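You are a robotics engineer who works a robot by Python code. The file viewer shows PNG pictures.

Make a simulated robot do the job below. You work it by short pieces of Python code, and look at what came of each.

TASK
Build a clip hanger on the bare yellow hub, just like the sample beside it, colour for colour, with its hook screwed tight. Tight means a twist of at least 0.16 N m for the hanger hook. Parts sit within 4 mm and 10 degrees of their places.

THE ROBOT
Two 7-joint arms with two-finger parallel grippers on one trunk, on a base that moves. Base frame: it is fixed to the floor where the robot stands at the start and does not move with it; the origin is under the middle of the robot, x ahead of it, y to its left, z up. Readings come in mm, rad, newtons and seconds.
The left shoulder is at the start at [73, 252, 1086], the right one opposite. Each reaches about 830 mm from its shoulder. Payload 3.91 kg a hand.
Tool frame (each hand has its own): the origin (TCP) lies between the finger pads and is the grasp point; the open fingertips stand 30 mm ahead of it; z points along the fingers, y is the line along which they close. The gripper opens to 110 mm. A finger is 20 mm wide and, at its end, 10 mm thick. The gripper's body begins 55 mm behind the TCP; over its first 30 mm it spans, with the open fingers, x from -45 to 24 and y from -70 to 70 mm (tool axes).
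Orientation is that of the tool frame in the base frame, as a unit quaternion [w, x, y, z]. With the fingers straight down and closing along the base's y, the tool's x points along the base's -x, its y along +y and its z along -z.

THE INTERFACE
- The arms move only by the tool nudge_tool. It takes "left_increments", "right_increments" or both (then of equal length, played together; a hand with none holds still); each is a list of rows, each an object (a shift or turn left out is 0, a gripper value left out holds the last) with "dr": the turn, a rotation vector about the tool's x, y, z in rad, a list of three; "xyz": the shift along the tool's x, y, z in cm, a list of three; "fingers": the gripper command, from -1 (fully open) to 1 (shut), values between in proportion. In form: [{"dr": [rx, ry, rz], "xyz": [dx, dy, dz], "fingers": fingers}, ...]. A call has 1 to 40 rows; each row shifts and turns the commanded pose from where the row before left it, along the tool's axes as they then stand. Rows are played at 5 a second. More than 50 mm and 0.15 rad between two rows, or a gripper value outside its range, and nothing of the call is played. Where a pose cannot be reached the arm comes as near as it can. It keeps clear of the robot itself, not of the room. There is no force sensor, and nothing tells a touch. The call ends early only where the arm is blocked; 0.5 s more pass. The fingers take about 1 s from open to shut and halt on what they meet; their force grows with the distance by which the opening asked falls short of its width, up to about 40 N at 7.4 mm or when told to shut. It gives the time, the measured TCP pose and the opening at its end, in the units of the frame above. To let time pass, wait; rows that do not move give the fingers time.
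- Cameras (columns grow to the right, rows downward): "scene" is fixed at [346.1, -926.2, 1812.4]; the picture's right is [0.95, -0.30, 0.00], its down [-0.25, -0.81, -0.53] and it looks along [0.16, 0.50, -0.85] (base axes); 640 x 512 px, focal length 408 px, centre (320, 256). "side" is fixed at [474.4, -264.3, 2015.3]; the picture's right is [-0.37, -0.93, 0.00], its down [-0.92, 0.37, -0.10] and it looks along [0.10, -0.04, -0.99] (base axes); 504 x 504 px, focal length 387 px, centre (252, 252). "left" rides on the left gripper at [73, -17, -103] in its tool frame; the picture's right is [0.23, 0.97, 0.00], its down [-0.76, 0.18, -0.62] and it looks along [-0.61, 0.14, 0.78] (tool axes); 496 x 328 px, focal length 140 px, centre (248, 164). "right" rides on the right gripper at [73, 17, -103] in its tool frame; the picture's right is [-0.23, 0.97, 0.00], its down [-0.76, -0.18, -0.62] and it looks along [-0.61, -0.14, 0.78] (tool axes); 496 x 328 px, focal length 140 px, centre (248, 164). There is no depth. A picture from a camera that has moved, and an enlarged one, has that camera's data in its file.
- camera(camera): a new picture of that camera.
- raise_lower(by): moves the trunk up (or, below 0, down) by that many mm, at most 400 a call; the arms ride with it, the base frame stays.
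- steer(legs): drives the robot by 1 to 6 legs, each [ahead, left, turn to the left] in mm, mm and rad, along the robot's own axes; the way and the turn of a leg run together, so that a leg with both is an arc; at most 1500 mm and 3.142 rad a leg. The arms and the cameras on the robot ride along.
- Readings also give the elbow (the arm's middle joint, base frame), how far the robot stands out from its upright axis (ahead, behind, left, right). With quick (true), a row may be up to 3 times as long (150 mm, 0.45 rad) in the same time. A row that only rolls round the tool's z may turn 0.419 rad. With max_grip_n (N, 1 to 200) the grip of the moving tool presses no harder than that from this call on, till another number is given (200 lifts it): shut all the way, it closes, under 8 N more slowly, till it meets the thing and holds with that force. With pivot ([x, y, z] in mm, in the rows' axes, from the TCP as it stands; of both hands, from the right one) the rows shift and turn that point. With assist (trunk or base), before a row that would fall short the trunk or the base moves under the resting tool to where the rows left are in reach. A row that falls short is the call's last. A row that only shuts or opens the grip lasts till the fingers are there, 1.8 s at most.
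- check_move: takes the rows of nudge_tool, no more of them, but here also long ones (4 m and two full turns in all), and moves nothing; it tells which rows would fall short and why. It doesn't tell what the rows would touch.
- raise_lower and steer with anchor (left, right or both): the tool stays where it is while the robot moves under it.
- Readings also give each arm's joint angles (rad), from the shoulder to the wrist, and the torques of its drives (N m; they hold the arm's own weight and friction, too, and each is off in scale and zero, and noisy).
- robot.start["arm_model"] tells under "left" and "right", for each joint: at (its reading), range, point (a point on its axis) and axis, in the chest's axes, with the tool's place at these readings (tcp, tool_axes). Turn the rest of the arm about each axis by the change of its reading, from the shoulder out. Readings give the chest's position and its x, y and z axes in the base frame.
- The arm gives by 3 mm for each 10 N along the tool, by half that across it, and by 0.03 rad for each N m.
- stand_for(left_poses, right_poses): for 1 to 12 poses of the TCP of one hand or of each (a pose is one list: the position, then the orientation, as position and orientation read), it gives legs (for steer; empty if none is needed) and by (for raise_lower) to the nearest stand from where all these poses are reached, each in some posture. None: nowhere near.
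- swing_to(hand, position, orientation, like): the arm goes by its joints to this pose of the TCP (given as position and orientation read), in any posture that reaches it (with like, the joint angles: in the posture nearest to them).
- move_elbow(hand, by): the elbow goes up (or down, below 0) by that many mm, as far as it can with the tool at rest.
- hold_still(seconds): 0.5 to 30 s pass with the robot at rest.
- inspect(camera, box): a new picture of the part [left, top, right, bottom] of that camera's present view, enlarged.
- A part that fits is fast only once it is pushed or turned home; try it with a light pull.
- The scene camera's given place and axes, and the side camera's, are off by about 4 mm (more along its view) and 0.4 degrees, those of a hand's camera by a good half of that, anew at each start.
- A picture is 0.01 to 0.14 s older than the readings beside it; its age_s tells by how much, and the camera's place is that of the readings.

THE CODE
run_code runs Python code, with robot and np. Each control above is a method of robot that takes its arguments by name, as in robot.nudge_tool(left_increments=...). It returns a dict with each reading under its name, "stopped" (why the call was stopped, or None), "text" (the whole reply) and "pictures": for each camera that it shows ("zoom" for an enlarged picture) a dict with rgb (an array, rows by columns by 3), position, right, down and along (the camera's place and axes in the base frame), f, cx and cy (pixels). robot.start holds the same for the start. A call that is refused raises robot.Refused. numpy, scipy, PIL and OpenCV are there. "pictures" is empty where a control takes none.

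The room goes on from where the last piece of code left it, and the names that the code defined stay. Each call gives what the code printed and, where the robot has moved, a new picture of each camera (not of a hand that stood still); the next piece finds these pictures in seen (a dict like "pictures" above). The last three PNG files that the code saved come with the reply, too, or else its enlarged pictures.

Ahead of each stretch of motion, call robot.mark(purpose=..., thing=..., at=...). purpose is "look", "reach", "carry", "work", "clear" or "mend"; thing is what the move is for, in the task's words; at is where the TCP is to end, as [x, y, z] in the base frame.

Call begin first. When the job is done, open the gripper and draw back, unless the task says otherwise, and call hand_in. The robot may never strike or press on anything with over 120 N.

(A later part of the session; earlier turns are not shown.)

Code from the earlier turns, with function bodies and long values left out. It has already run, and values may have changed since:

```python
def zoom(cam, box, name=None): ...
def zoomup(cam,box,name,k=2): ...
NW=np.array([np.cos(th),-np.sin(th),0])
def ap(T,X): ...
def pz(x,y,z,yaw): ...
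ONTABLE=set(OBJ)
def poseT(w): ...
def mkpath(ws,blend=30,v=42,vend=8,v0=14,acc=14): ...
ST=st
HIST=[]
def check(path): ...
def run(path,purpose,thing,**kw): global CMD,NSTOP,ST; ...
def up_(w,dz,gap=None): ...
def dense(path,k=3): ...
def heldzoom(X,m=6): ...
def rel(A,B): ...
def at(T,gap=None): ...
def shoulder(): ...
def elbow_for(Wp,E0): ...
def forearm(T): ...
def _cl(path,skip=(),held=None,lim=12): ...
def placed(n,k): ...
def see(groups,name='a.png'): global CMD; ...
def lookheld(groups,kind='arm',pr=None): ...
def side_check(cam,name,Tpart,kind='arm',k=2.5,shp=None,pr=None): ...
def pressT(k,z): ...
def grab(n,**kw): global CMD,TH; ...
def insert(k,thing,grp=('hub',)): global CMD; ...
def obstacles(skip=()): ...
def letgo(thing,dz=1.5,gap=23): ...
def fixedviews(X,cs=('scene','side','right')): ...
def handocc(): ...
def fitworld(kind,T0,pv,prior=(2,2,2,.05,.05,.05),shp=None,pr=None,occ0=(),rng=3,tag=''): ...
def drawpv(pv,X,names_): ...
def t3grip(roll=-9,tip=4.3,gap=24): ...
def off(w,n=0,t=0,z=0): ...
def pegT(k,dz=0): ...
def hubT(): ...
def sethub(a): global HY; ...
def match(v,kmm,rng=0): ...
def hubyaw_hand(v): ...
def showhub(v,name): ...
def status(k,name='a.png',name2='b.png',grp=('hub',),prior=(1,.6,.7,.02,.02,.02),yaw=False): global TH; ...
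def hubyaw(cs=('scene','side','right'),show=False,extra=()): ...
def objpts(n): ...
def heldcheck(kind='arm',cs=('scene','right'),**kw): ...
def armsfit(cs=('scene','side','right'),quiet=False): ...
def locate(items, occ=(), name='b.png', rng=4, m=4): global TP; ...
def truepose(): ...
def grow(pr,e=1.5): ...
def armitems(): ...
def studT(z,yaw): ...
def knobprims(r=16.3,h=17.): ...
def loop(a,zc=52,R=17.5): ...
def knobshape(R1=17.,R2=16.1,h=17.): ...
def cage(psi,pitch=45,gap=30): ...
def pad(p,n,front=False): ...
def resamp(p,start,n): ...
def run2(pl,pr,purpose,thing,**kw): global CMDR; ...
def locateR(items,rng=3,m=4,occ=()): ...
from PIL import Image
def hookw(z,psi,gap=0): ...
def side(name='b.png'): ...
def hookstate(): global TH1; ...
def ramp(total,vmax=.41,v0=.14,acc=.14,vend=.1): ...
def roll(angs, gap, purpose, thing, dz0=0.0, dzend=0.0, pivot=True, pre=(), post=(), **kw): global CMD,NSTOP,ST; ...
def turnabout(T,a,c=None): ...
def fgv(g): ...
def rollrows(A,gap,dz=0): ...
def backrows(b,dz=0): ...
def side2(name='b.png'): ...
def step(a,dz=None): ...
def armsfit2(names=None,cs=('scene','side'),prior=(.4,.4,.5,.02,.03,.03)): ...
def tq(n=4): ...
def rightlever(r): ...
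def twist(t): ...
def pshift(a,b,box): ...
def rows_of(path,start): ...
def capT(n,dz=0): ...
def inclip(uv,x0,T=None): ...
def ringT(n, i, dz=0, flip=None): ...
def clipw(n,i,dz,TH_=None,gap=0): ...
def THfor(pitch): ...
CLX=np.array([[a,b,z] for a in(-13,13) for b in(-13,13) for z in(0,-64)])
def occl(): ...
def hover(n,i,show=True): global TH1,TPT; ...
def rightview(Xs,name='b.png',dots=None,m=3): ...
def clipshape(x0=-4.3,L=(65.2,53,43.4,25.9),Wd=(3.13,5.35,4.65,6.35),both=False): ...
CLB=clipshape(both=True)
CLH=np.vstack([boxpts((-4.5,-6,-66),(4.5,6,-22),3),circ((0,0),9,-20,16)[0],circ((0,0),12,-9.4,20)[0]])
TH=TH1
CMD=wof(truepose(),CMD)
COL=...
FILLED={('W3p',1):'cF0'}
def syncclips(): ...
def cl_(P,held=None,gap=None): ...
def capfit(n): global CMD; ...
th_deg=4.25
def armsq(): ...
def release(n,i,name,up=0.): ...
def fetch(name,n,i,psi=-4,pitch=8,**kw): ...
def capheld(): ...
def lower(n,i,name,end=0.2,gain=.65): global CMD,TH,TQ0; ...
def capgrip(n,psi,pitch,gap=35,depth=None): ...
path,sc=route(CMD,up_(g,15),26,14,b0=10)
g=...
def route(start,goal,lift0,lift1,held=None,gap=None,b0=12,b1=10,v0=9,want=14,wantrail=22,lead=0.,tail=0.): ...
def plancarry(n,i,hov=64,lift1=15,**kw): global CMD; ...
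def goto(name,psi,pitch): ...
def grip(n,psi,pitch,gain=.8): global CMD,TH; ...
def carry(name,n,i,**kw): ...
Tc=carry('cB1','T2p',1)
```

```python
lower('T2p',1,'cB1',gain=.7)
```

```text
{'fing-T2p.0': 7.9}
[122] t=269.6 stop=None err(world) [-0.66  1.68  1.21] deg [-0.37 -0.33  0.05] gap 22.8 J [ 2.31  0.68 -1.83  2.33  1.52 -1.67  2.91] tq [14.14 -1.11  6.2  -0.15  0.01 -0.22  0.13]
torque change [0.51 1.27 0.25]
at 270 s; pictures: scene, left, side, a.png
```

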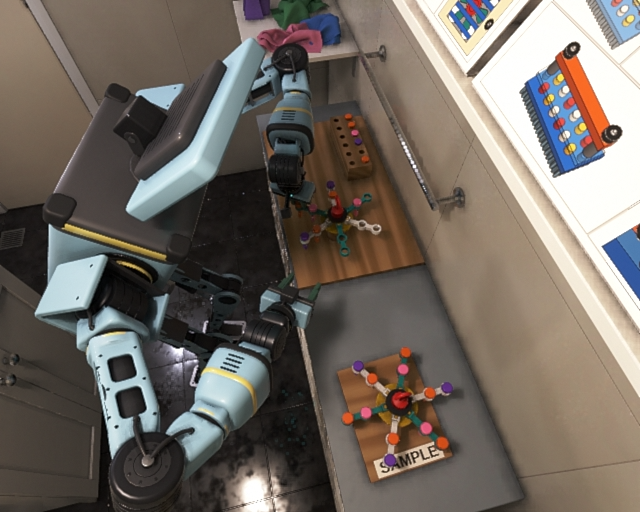

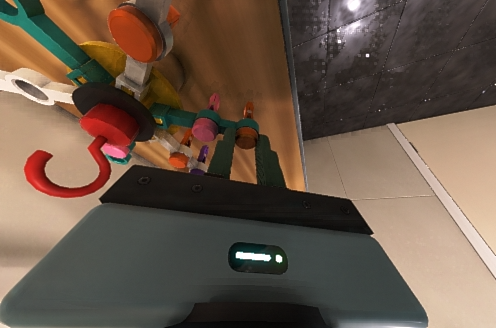

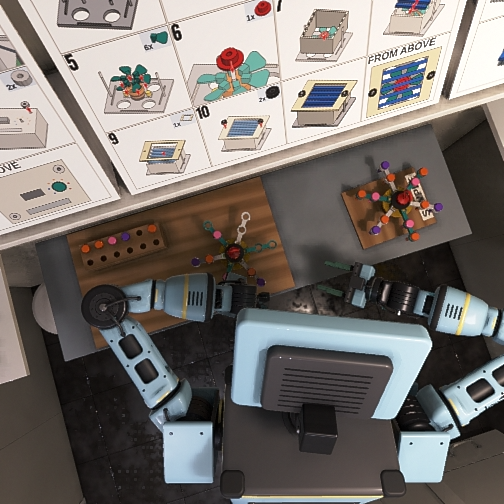

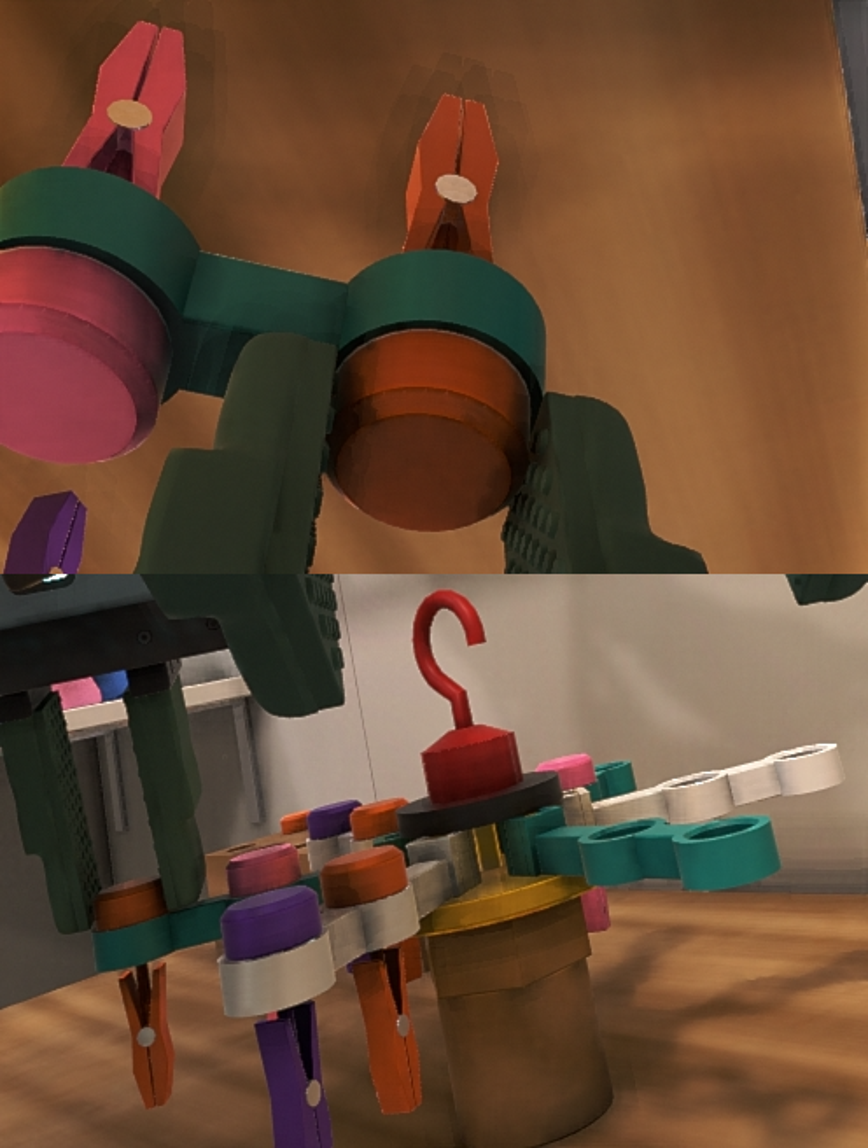

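```python
release('T2p',1,'cB1',0.5)
def railc(P): return min(v[0] for (a,b),v in cl_(np.array(P),gap=24).items() if b in('rail','wall'))
for name,(n,i),psis in (('cB0',('T1p',1),(-4,8,16,26)),('cB2',('W2p',1),(-4,-14,-24))):
  for psi in psis:
    for pitch in (18,21,24):
        g=capgrip(name,psi,pitch,32);T_=np.linalg.inv(poseT(g))@pz(*capT(name)[:3,3],np.radians(-th_deg))
        print(name,psi,pitch,'pick',railc([g,up_(g,30),up_(g,64)]),'place',[railc([clipw(n,i,dz,T_)]) for dz in(0,30,64,76)],'psi',round(clipw(n,i,0,T_)[3]))
```

```text
[123] t=270.3 stop=None err(world) [-0.56  1.68  0.81] deg [-0.37 -0.33  0.05] gap 31.8 J [ 2.31  0.68 -1.83  2.33  1.52 -1.67  2.91] tq [13.58 -1.4   6.05  0.03 -0.01 -0.32  0.06]
cB0 -4 18 pick 22.9 place [33.6, 33.0, 10.7, 8.9] psi -68
cB0 -4 21 pick 29.9 place [38.1, 35.3, 14.0, 12.1] psi -68
cB0 -4 24 pick 35.4 place [42.9, 38.0, 17.5, 15.2] psi -68
cB0 8 18 pick 21.9 place [45.9, 38.5, 20.5, 18.1] psi -56
cB0 8 21 pick 26.8 place [53.0, 42.1, 25.1, 22.3] psi -56
cB0 8 24 pick 31.6 place [59.9, 46.1, 29.6, 26.5] psi -56
cB0 16 18 pick 19.3 place [53.5, 43.6, 27.8, 25.1] psi -48
cB0 16 21 pick 24.9 place [61.7, 48.0, 33.0, 29.8] psi -48
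cB0 16 24 pick 29.1 place [69.8, 52.9, 38.1, 34.4] psi -48
cB0 26 18 pick 14.4 place [60.9, 51.3, 37.5, 34.4] psi -38
cB0 26 21 pick 22.9 place [70.3, 56.7, 43.2, 39.6] psi -38
cB0 26 24 pick 26.3 place [79.6, 62.4, 48.8, 44.6] psi -38
cB2 -4 18 pick 22.8 place [52.7, 41.5, 25.6, 23.4] psi 52
cB2 -4 21 pick 29.9 place [58.9, 45.0, 29.6, 27.1] psi 52
cB2 -4 24 pick 35.4 place [65.0, 48.8, 33.8, 30.9] psi 52
cB2 -14 18 pick 22.5 place [61.7, 48.2, 34.3, 31.7] psi 42
cB2 -14 21 pick 27.4 place [69.3, 52.7, 39.2, 36.1] psi 42
cB2 -14 24 pick 32.4 place [76.9, 57.6, 44.1, 40.6] psi 42
cB2 -24 18 pick 20.5 place [69.2, 56.3, 43.8, 40.8] psi 32
cB2 -24 21 pick 25.0 place [78.1, 61.7, 49.3, 45.7] psi 32
cB2 -24 24 pick 29.2 place [86.2, 67.5, 54.6, 50.6] psi 32
at 270 s; pictures: scene, left, side
```

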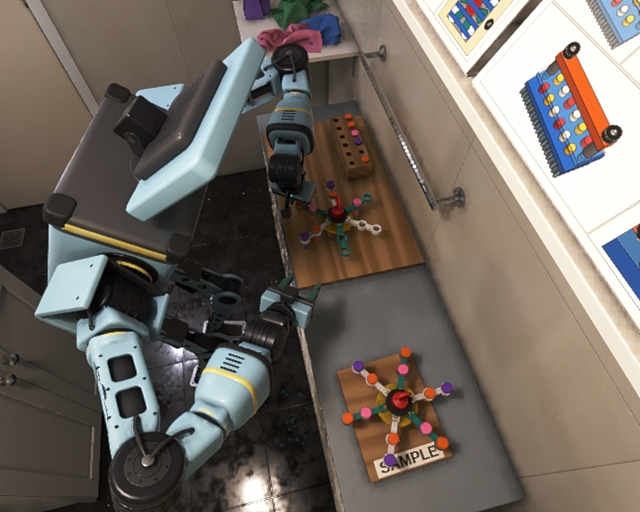

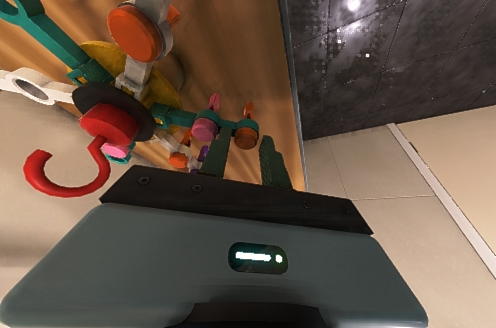

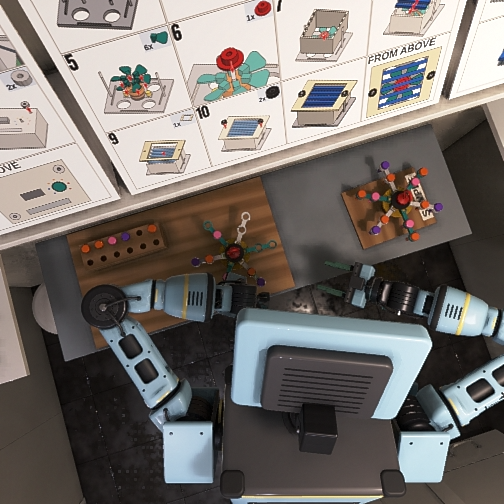

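```python
goto('cB0',12,20);grip('cB0',12,20)
Tc=carry('cB0','T1p',1,lift1=12)
pcR,pR=rightview(ap(Tc,CLX),dots=ap(Tc,CLB[0]))
```

```text
route (0, 0.5, 20) rows 13 score 3.9 {}
[124] t=273.3 stop=None err(world) [0.58 0.77 0.37] deg [-0.23 -0.18 -0.03] gap 31.8 J [ 2.29  1.1  -1.9   1.75  1.28 -1.28  1.3 ] tq [14.86 -3.86  7.6  -0.54 -0.16 -0.06  0.  ]
locate: vs reading [ 0.83 -0.42 -1.11] sd [0.13 0.09 0.24] n [55, 51, 45, 47, 44] med 0.66 true-cmd [-0.88  0.16  0.69  0.12  0.08  0.22]
[125] t=274.9 stop=None err(world) [0.78 0.57 1.57] deg [-0.23 -0.18 -0.03] gap 22.7 J [ 2.25  1.09 -1.9   1.75  1.26 -1.25  1.31] tq [14.76 -3.07  7.18 -0.19 -0.18  0.12  0.01]
held shift [-0.74 -0.15  0.65] deg [ 0.02 -0.15 -0.  ] sd [0.42 0.21 0.43 0.27 0.26 0.06] n 43 med 1.11
hub 21.52 yaws [-0.13  0.28  0.26  0.07 -0.12 -0.35] droop [-0.56 -0.17 -0.28 -0.37 -0.5  -0.24] z [0.24 0.22 0.52 0.32 0.09 0.4 ]
route (0, 0.5, 4) rows 12 score -0.4 {'held-rack': 11.6, 'body-rail': 26.6}
hover [ 707.57 -209.54  954.94  -51.95   20.      0.      0.  ] {'body-rail': 24.6, 'wrist-rail': 26.1, 'forearm-rail': 33.9}
[126] t=278.5 stop=None err(world) [2.73 0.44 0.36] deg [-0.1   0.05 -0.  ] gap 22.7 J [ 2.36  0.91 -1.76  1.8   1.6  -1.22  0.36] tq [16.14 -2.34  7.42 -0.36 -0.1   0.33  0.09]
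held shift [-0.3  -0.14  0.2 ] deg [ 0.2   0.46 -0.92] sd [0.28 0.15 0.3  0.17 0.15 1.3 ] n 93 med 0.65
locate: vs reading [ 0.94 -0.64 -0.32] sd [0.13 0.14 0.19] n [25, 106, 110, 45] med 0.77 true-cmd [ 1.78  0.83 -0.33  0.1   0.13  0.14]
cap vs seat [-0.34  1.79 63.88  0.12  0.3  -0.87] tip [-0.68  1.93 -0.11]
at 278 s; pictures: scene, left, side, a.png, b.png
```

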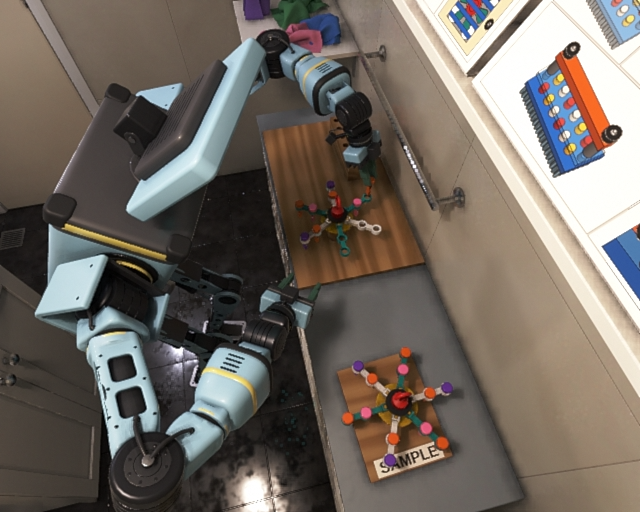

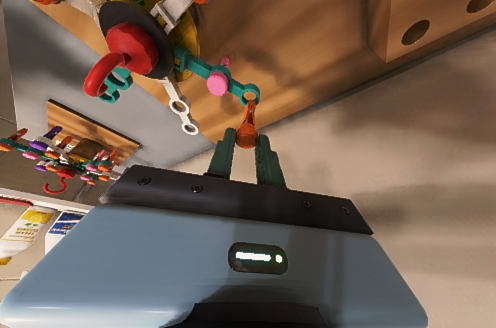

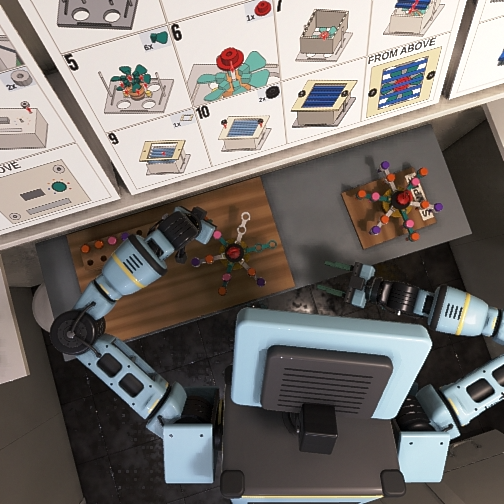

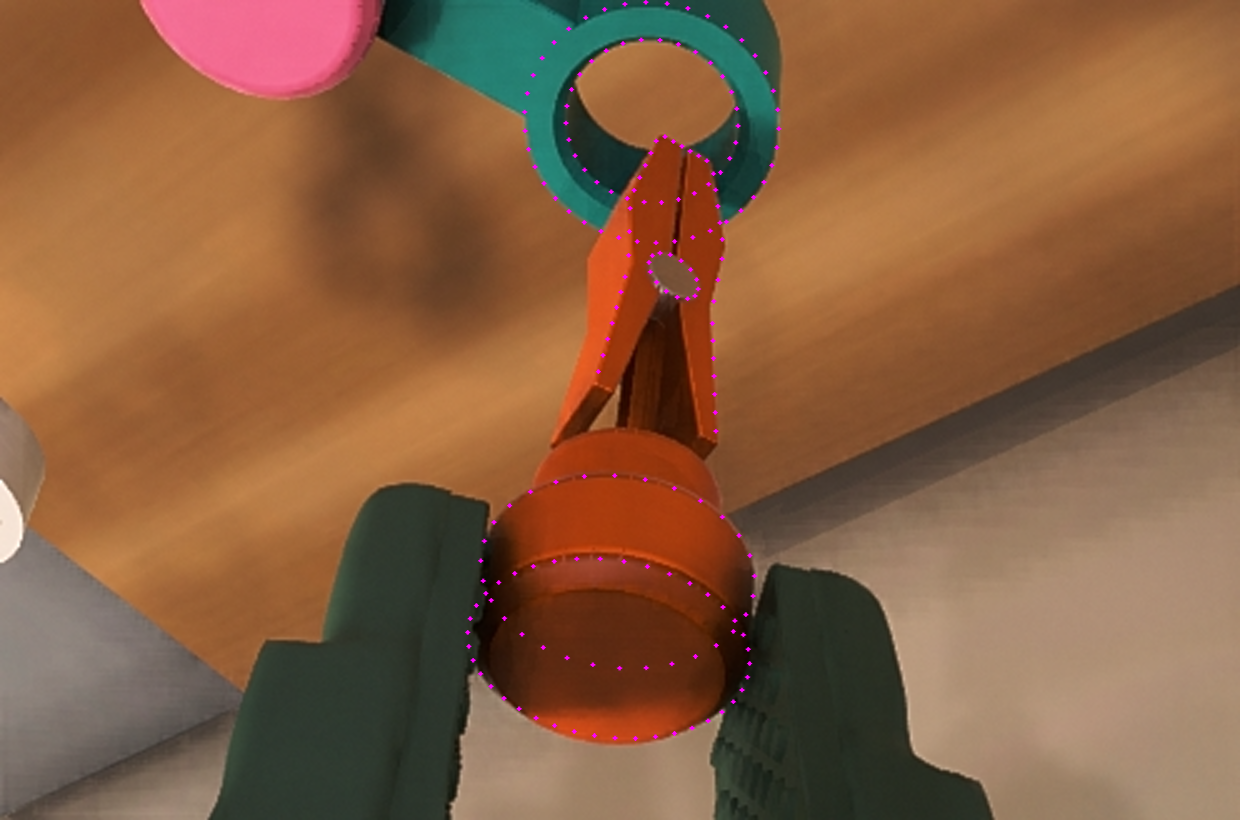

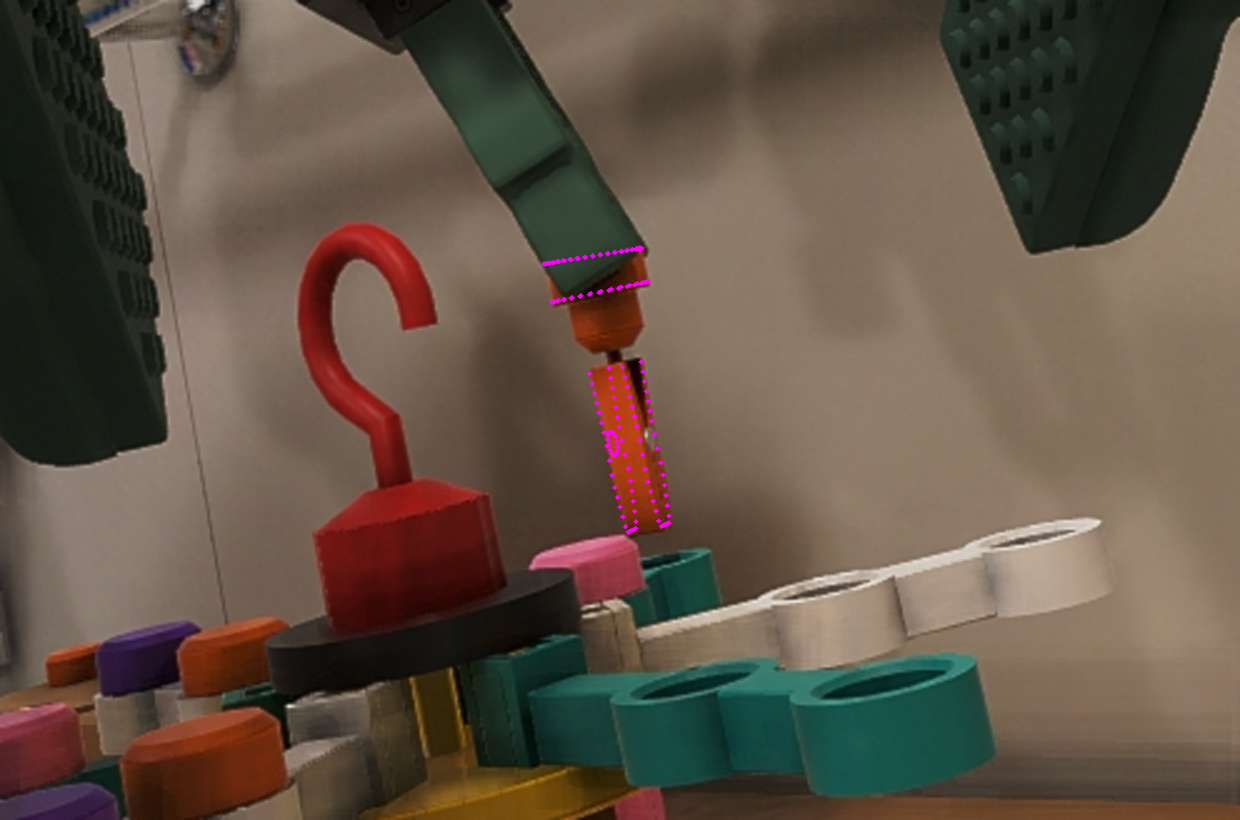

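```python
p=zoom('left',[0,120,114,195]);Image.fromarray((255*(p['rgb']/255.)**.75).astype(np.uint8)[::-1,::-1]).resize((1240,820),Image.BICUBIC).save('b.png')
lower('T1p',1,'cB0',gain=.7)
```

```text
{'fing-T1p.0': 6.4}
[127] t=280.7 stop=None err(world) [-0.66 -1.11  1.81] deg [-0.07  0.07  0.1 ] gap 22.7 J [ 2.26  0.92 -1.82  1.82  1.5  -1.09  0.41] tq [15.19 -2.15  6.71  0.26  0.15  0.2   0.08]
torque change [-0.95  0.19 -0.71]
at 281 s; pictures: scene, left, side, b.png, a.png
```

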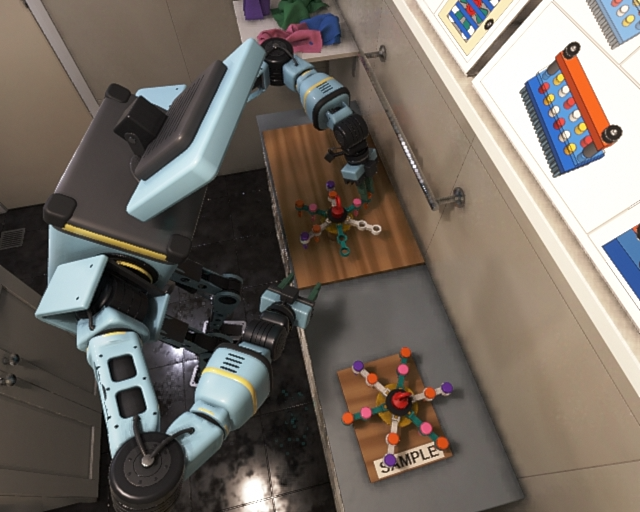

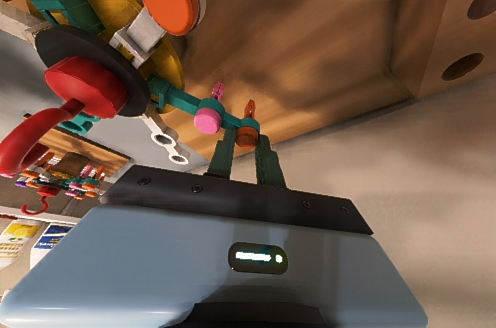

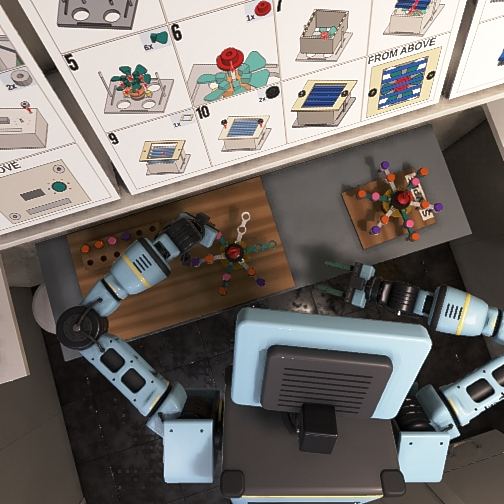

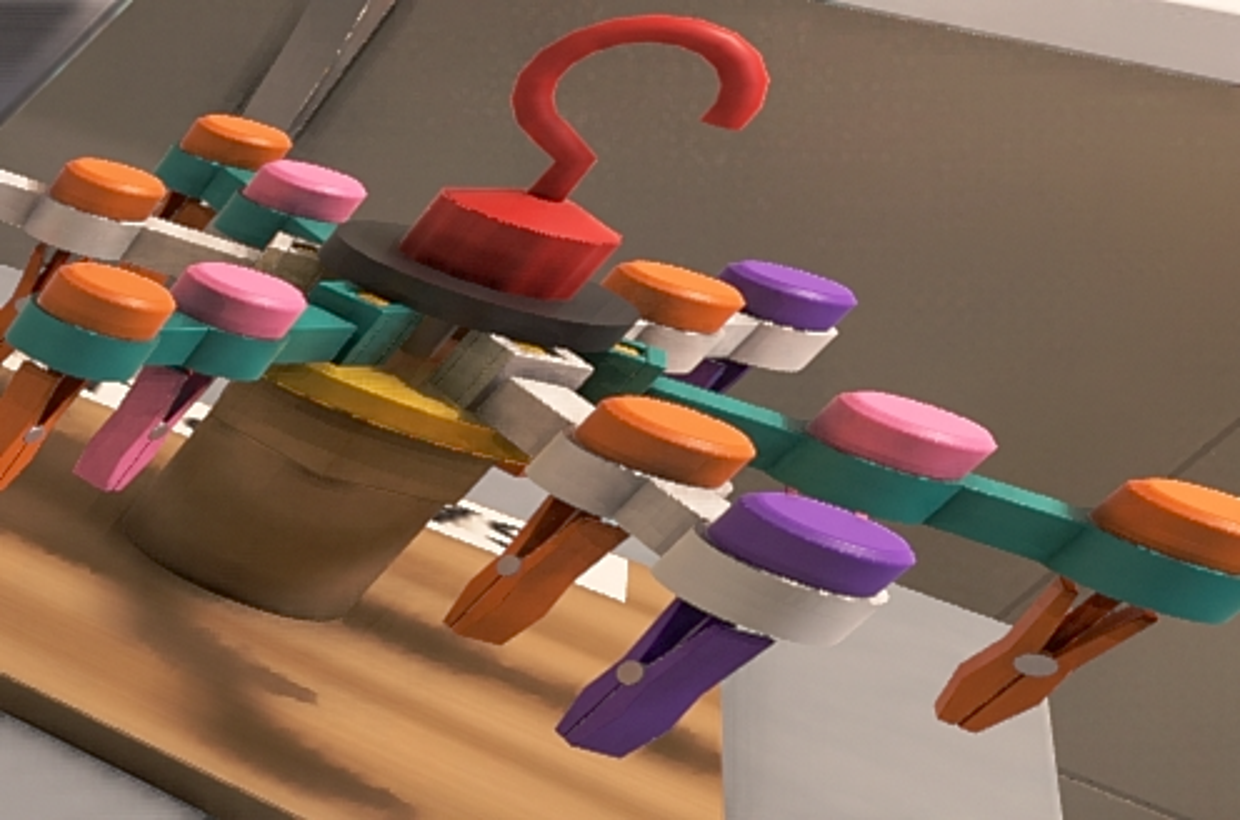

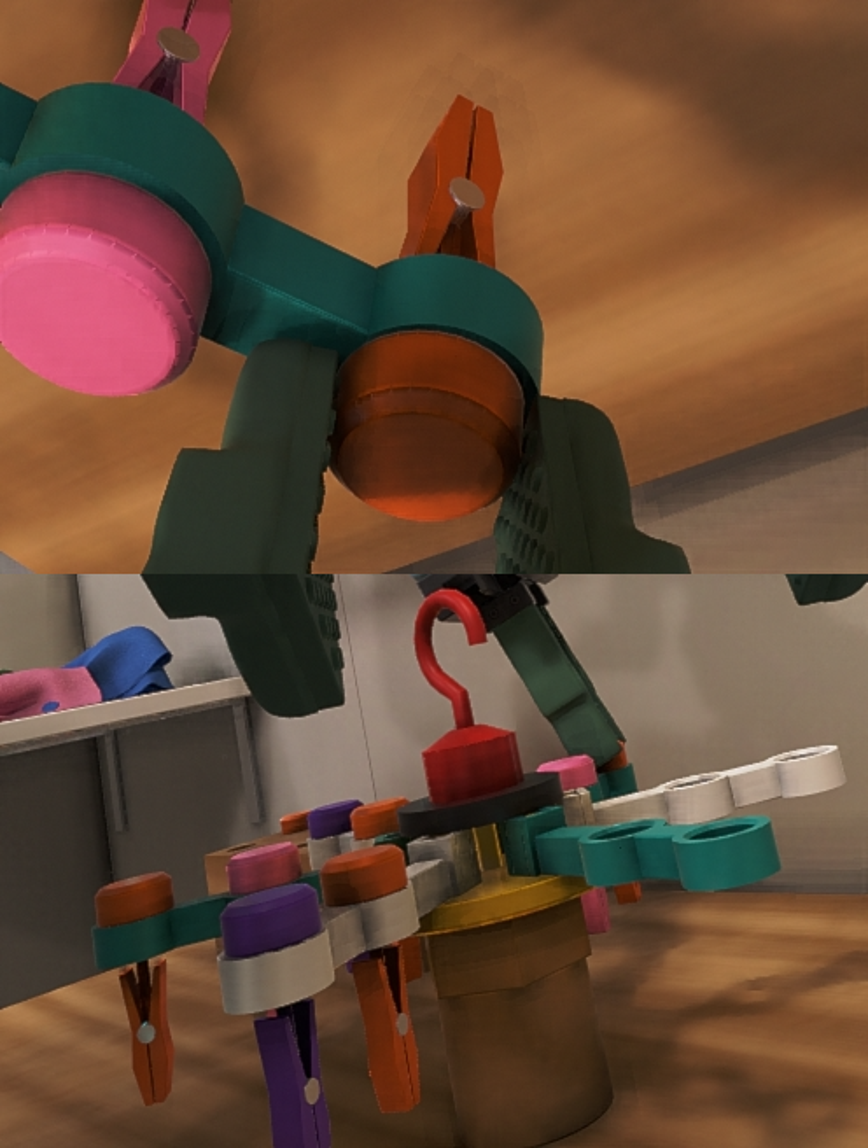

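```python
def release(n,i,name,up=0.,gap=32):
    rows=([up_(CMD,up)] if up>0.3 else [])+[up_(CMD,up if up>.3 else 0,gap)]
    run(np.array(rows),'clear',COL[name]+' clip');FILLED[(n,i)]=name;syncclips()
release('T1p',1,'cB0',1.0,30.5)
goto('cB2',-4,19);grip('cB2',-4,19)
Tc=carry('cB2','W2p',1,lift1=12)
```

```text
[128] t=281.3 stop=None err(world) [-1.06 -0.91  0.71] deg [-0.07  0.07  0.1 ] gap 30.6 J [ 2.26  0.92 -1.82  1.82  1.5  -1.09  0.41] tq [15.85 -1.93  7.63 -0.52 -0.06  0.24  0.03]
route (0, 0.5, 4) rows 13 score 2.9 {'forearm-rail': 29.7}
[129] t=284.4 stop=None err(world) [0.16 0.04 1.35] deg [-0.13  0.12 -0.09] gap 31.6 J [ 2.26  1.31 -1.85  1.7   1.37 -1.18  0.75] tq [12.63 -2.65  7.91  0.09 -0.12  0.09 -0.02]
locate: vs reading [ 0.38 -0.86 -0.36] sd [0.12 0.09 0.21] n [55, 48, 55, 48] med 0.83 true-cmd [-0.32 -0.96  0.94 -0.03 -0.1   0.09]
[130] t=286.2 stop=None err(world) [-0.44 -0.36  0.45] deg [ 0.21 -0.01 -0.03] gap 22.9 J [ 2.23  1.3  -1.86  1.7   1.35 -1.15  0.76] tq [12.28 -2.41  7.75 -0.07 -0.09  0.15  0.02]
held shift [-0.19 -0.04  0.57] deg [-0.03 -0.12  0.  ] sd [0.43 0.11 0.43 0.27 0.26 0.06] n 46 med 0.83
hub 21.38 yaws [-0.17  0.34  0.25  0.05 -0.12 -0.36] droop [-0.51 -0.21 -0.31 -0.42 -0.55 -0.38] z [0.23 0.07 0.51 0.28 0.07 0.36]
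route (0, 0.5, 20) rows 15 score -0.5 {'held-rack': 11.5, 'held-T1p.1': 11.6, 'body-rail': 24.9}
hover [ 690.44 -339.18  955.45   51.88   19.     -0.      0.  ] {'body-rail': 25.6, 'wrist-rail': 25.3, 'forearm-rail': 35.7}
[131] t=290.5 stop=None err(world) [-1.34  0.78  0.35] deg [ 0.06 -0.17 -0.07] gap 22.9 J [ 2.32  0.26 -1.77  1.3   1.56 -1.71  2.29] tq [19.87  0.79  6.24 -1.02 -0.18 -0.14  0.02]
held shift [ 0.14 -0.07  0.31] deg [-0.64  0.28 -0.07] sd [0.28 0.09 0.29 0.18 0.15 1.67] n 96 med 0.53
locate: vs reading [ 1.16 -0.66  0.35] sd [0.11 0.09 0.16] n [93, 60, 118, 100, 69, 31] med 0.56 true-cmd [-0.93 -0.51 -1.2  -0.13  0.07  0.1 ]
cap vs seat [-0.81  0.28 63.12 -0.74  0.21 -0.23] tip [-1.05 -0.54 -0.87]
at 290 s; pictures: scene, left, side, a.png
```

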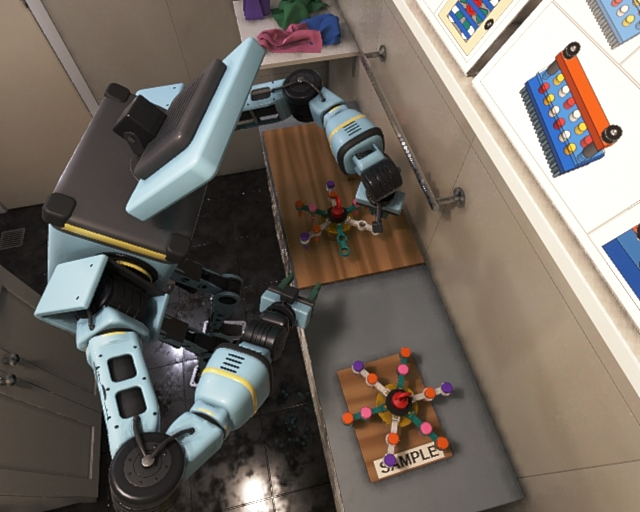

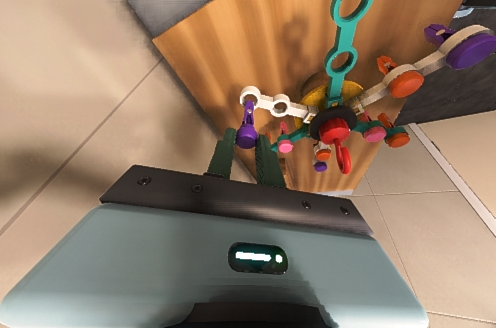

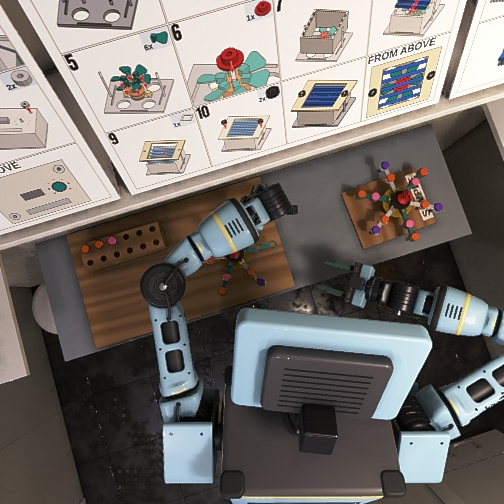

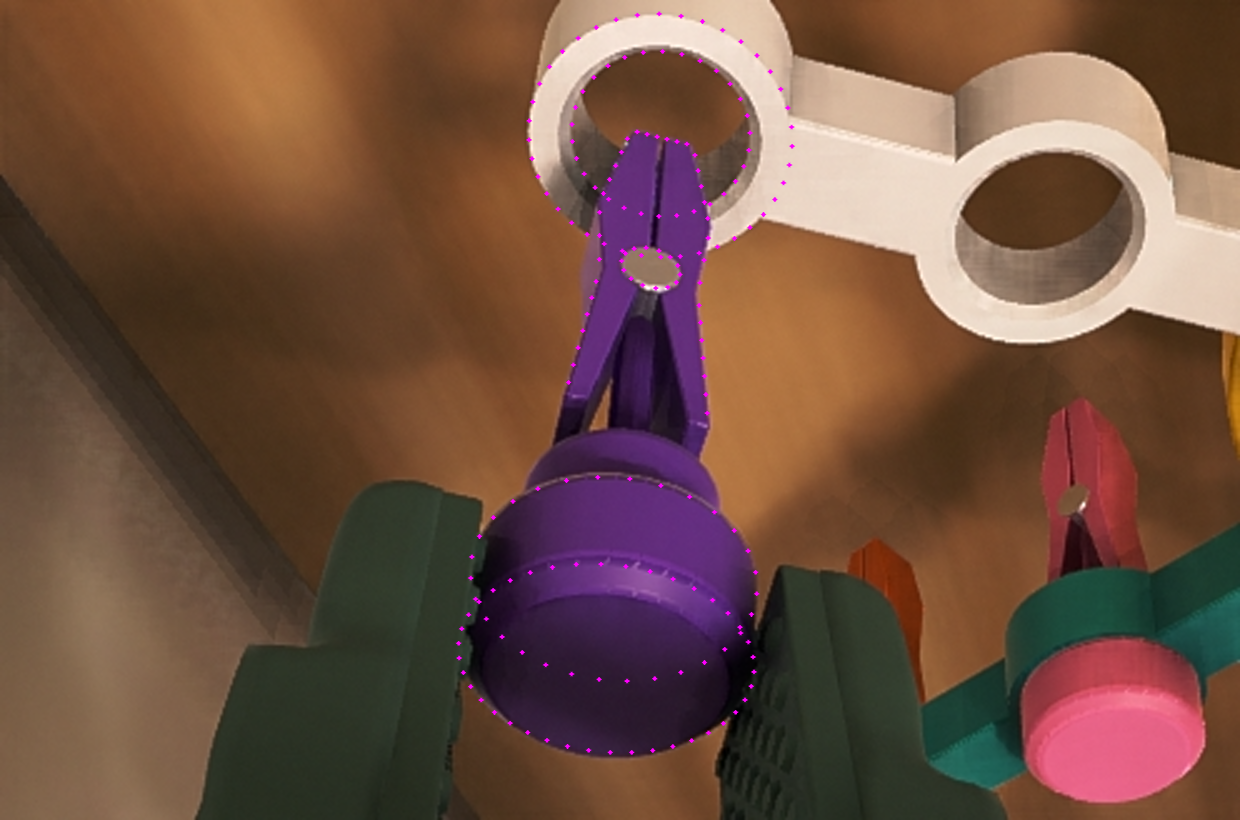

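```python
lower('W2p',1,'cB2',gain=.7)
```

```text
{}
[132] t=292.6 stop=None err(world) [ 1.17  1.8  -0.3 ] deg [-0.02 -0.21 -0.27] gap 22.9 J [ 2.23  0.24 -1.82  1.29  1.5  -1.63  2.31] tq [19.56 -0.48  6.34 -1.01  0.01 -0.27  0.02]
torque change [-0.31 -1.27  0.1 ]
at 293 s; pictures: scene, left, side, a.png
```

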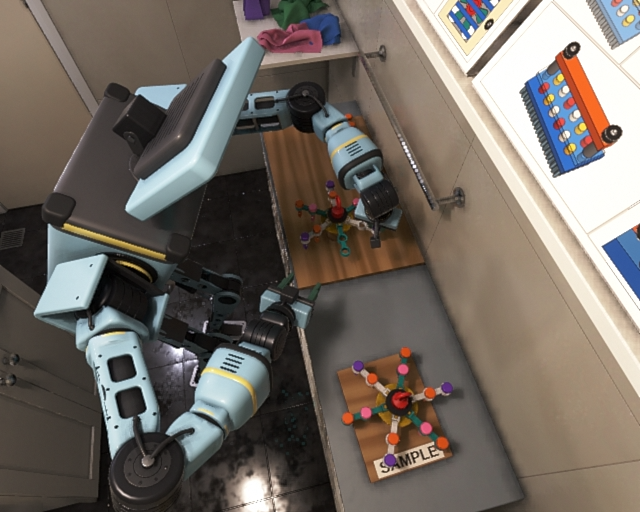

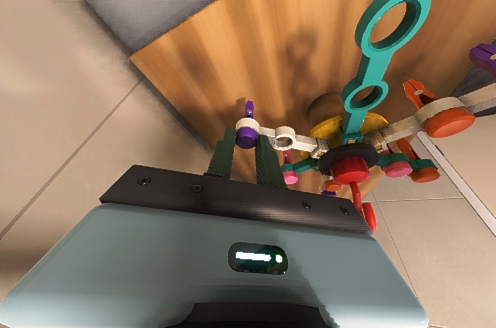

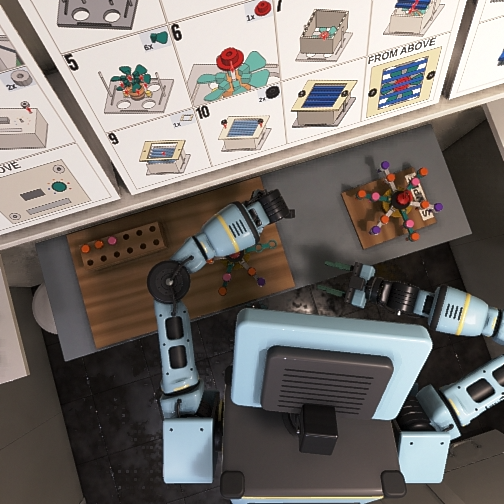

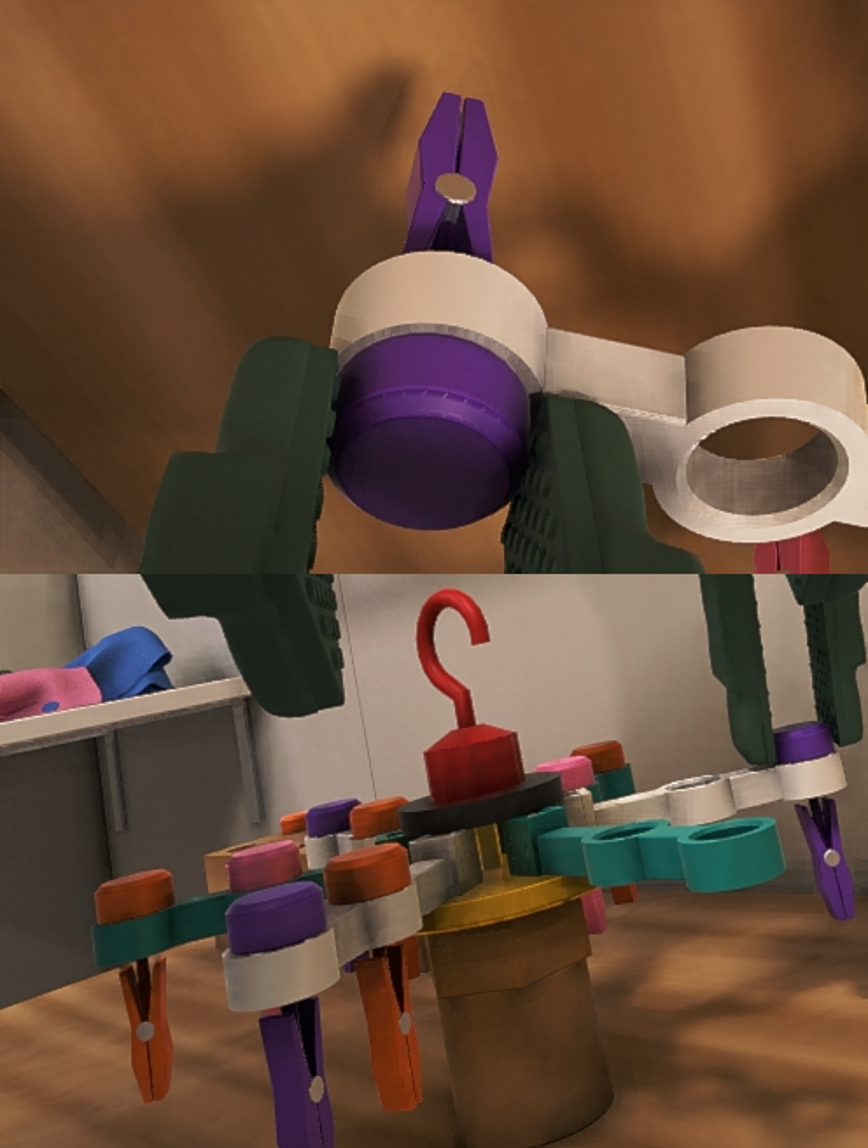

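```python
release('W2p',1,'cB2',0.5)
goto('cB3',-4,18);grip('cB3',-4,18)
Tc=carry('cB3','T3p',0)
```

```text
[133] t=293.3 stop=None err(world) [ 0.97  1.8  -0.9 ] deg [ 0.1  -0.07  0.18] gap 31.6 J [ 2.23  0.24 -1.82  1.29  1.5  -1.63  2.31] tq [20.96  0.38  6.75 -0.72 -0.1  -0.25  0.01]
route (0, 0.5, 20) rows 17 score 3.4 {'forearm-rail': 27.0}
[134] t=297.1 stop=None err(world) [2.6  1.79 2.35] deg [ 0.15 -0.19  0.08] gap 31.6 J [ 2.25  1.36 -1.82  1.64  1.41 -1.19  0.62] tq [11.1  -4.16  7.59 -0.08 -0.08  0.23  0.11]
locate: vs reading [ 1.06 -0.57 -0.73] sd [0.13 0.11 0.24] n [55, 48, 55] med 0.99 true-cmd [ 1.1   1.06  2.33  0.03  0.12 -0.23]
[135] t=298.9 stop=None err(world) [-0.1   1.09 -0.75] deg [-0.11 -0.07  0.27] gap 22.8 J [ 2.28  1.36 -1.91  1.64  1.41 -1.14  0.64] tq [10.58 -3.17  7.11 -0.01  0.01 -0.02  0.08]
held shift [ 0.33 -0.04  1.27] deg [-0.04 -0.17 -0.  ] sd [0.42 0.11 0.42 0.27 0.26 0.06] n 43 med 0.86
hub 22.06 yaws [-0.15  0.49  0.21  0.01 -0.22 -0.33] droop [-0.57 -0.31 -0.02 -0.38 -0.42 -0.34] z [0.17 0.23 0.62 0.36 0.1  0.37]
route (-50, 0.7, 20) rows 14 score -3.1 {'fing-hook': 8.9, 'held-rack': 11.6, 'held-hook': 12.8, 'held-disc': 15.9, 'body-rail': 28.1, 'wrist-rail': 29.5}
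hover [ 585.9  -333.44  955.15   -7.68   18.     -0.      0.  ] {'body-rail': 25.6, 'wrist-rail': 22.9, 'forearm-rail': 34.7}
Traceback (most recent call last):
  File "code153", line 3, in <module>
    Tc=carry('cB3','T3p',0)
  File "code146", line 10, in carry
    p,sc=plancarry(n,i,**kw);assert sc>-2
                                    ^^^^^
AssertionError
at 299 s; pictures: scene, left, side, a.png
```

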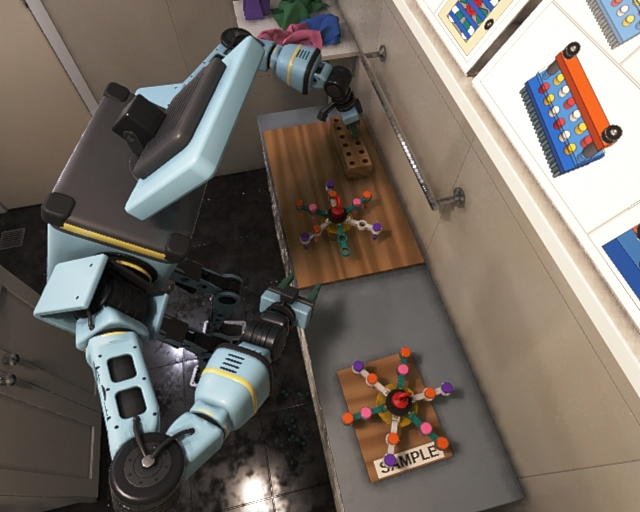

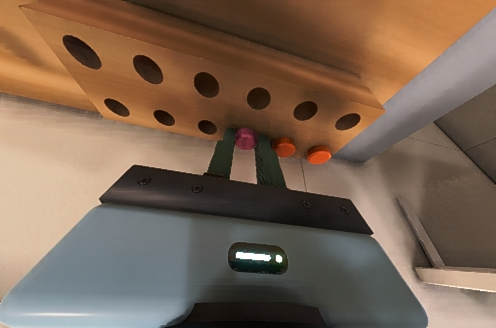

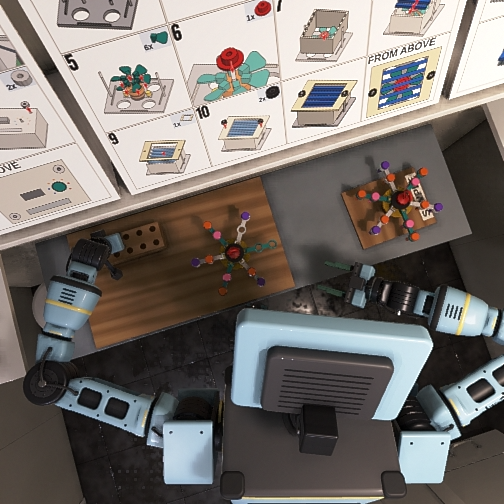

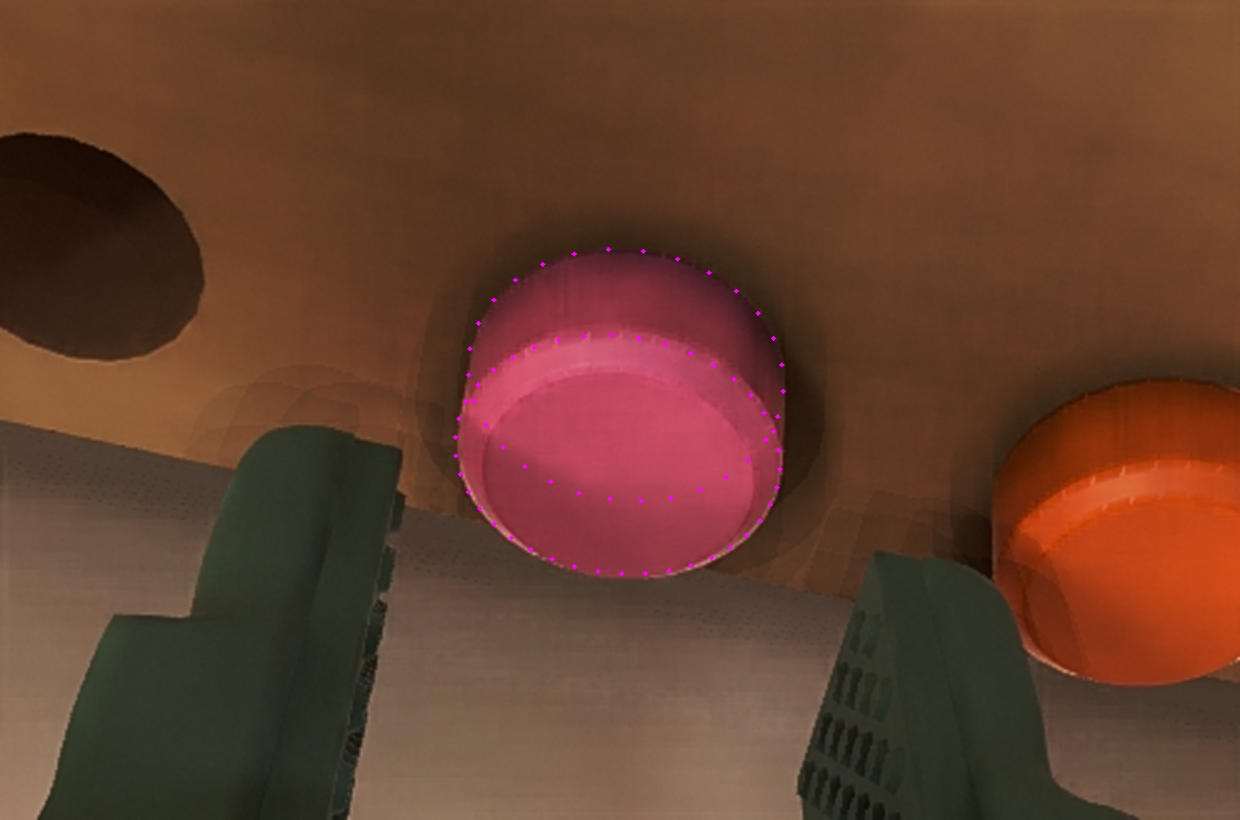

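```python
def viacarry(n,i,via,hov=64,lift1=15):
    H=clipw(n,i,hov);c=CMD.copy();L=np.array([up_(c,z) for z in (7,23,45,64)])
    a=up_(L[-1],12);a[:2]-=NW[:2]*22;b=up_(H,lift1);m=a+(b-a)*.8;m[:3]=via
    p=np.vstack([L,mkpath([L[-1],a,m,b,H],blend=[14,75,10],v=42,v0=20,acc=12,vend=7)])
    res=cl_(dense(p,2)[8:-3],ap(TH,CLH),24);print(len(p),{f'{a}-{b}':v[0] for (a,b),v in sorted(res.items(),key=lambda t:t[1][0]) if v[0]<(30 if b=='rail' else 22)});check(p);return p
path=viacarry('T3p',0,[658,-318,978])
```

```text
19 {'held-T1p.1': 9.2, 'held-T1p.0': 10.1, 'held-rack': 12.0, 'held-T3p': 18.9, 'held-T1p': 19.2, 'body-rail': 27.3, 'wrist-rail': 28.8}
check: every row is in reach
at 299 s; pictures: scene, side
```

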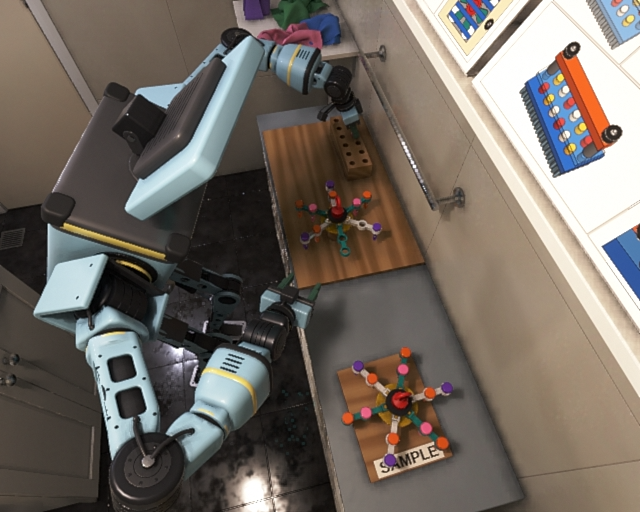

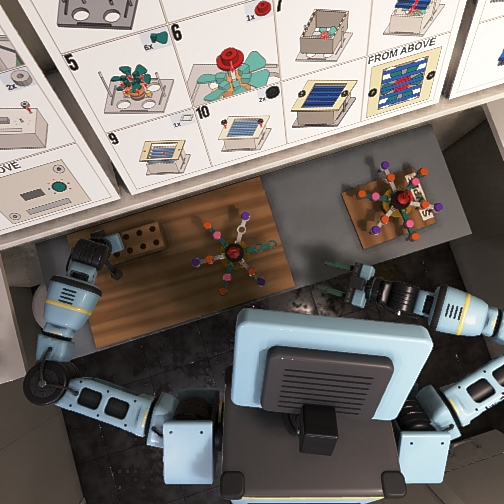

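```python
path=viacarry('T3p',0,[655,-312,990])
r=run(path,'carry','pink clip');Tc=hover('T3p',0)
```

```text
19 {'held-rack': 12.0, 'held-T1p.1': 18.4, 'held-T1p.0': 19.4, 'held-T3p': 19.8, 'body-rail': 27.3, 'wrist-rail': 28.8}
check: every row is in reach
[136] t=303.1 stop=None err(world) [-1.5   0.74 -1.35] deg [ 0.06 -0.12 -0.09] gap 22.8 J [ 2.41  0.46 -1.76  1.93  1.49 -1.47  1.71] tq [16.46 -0.44  6.89 -1.08 -0.17 -0.08 -0.04]
held shift [ 0.28 -0.12  0.75] deg [-0.24 -0.14 -0.11] sd [0.29 0.09 0.3  0.17 0.15 1.7 ] n 95 med 0.63
locate: vs reading [ 0.78 -0.66 -0.42] sd [0.11 0.1  0.14] n [86, 52, 118, 94, 80] med 0.62 true-cmd [-1.76  0.06 -1.47 -0.    0.08 -0.07]
cap vs seat [-1.43 -0.27 63.29 -0.18 -0.22 -0.09] tip [-1.19 -0.47 -0.71]
at 303 s; pictures: scene, left, side, a.png
```

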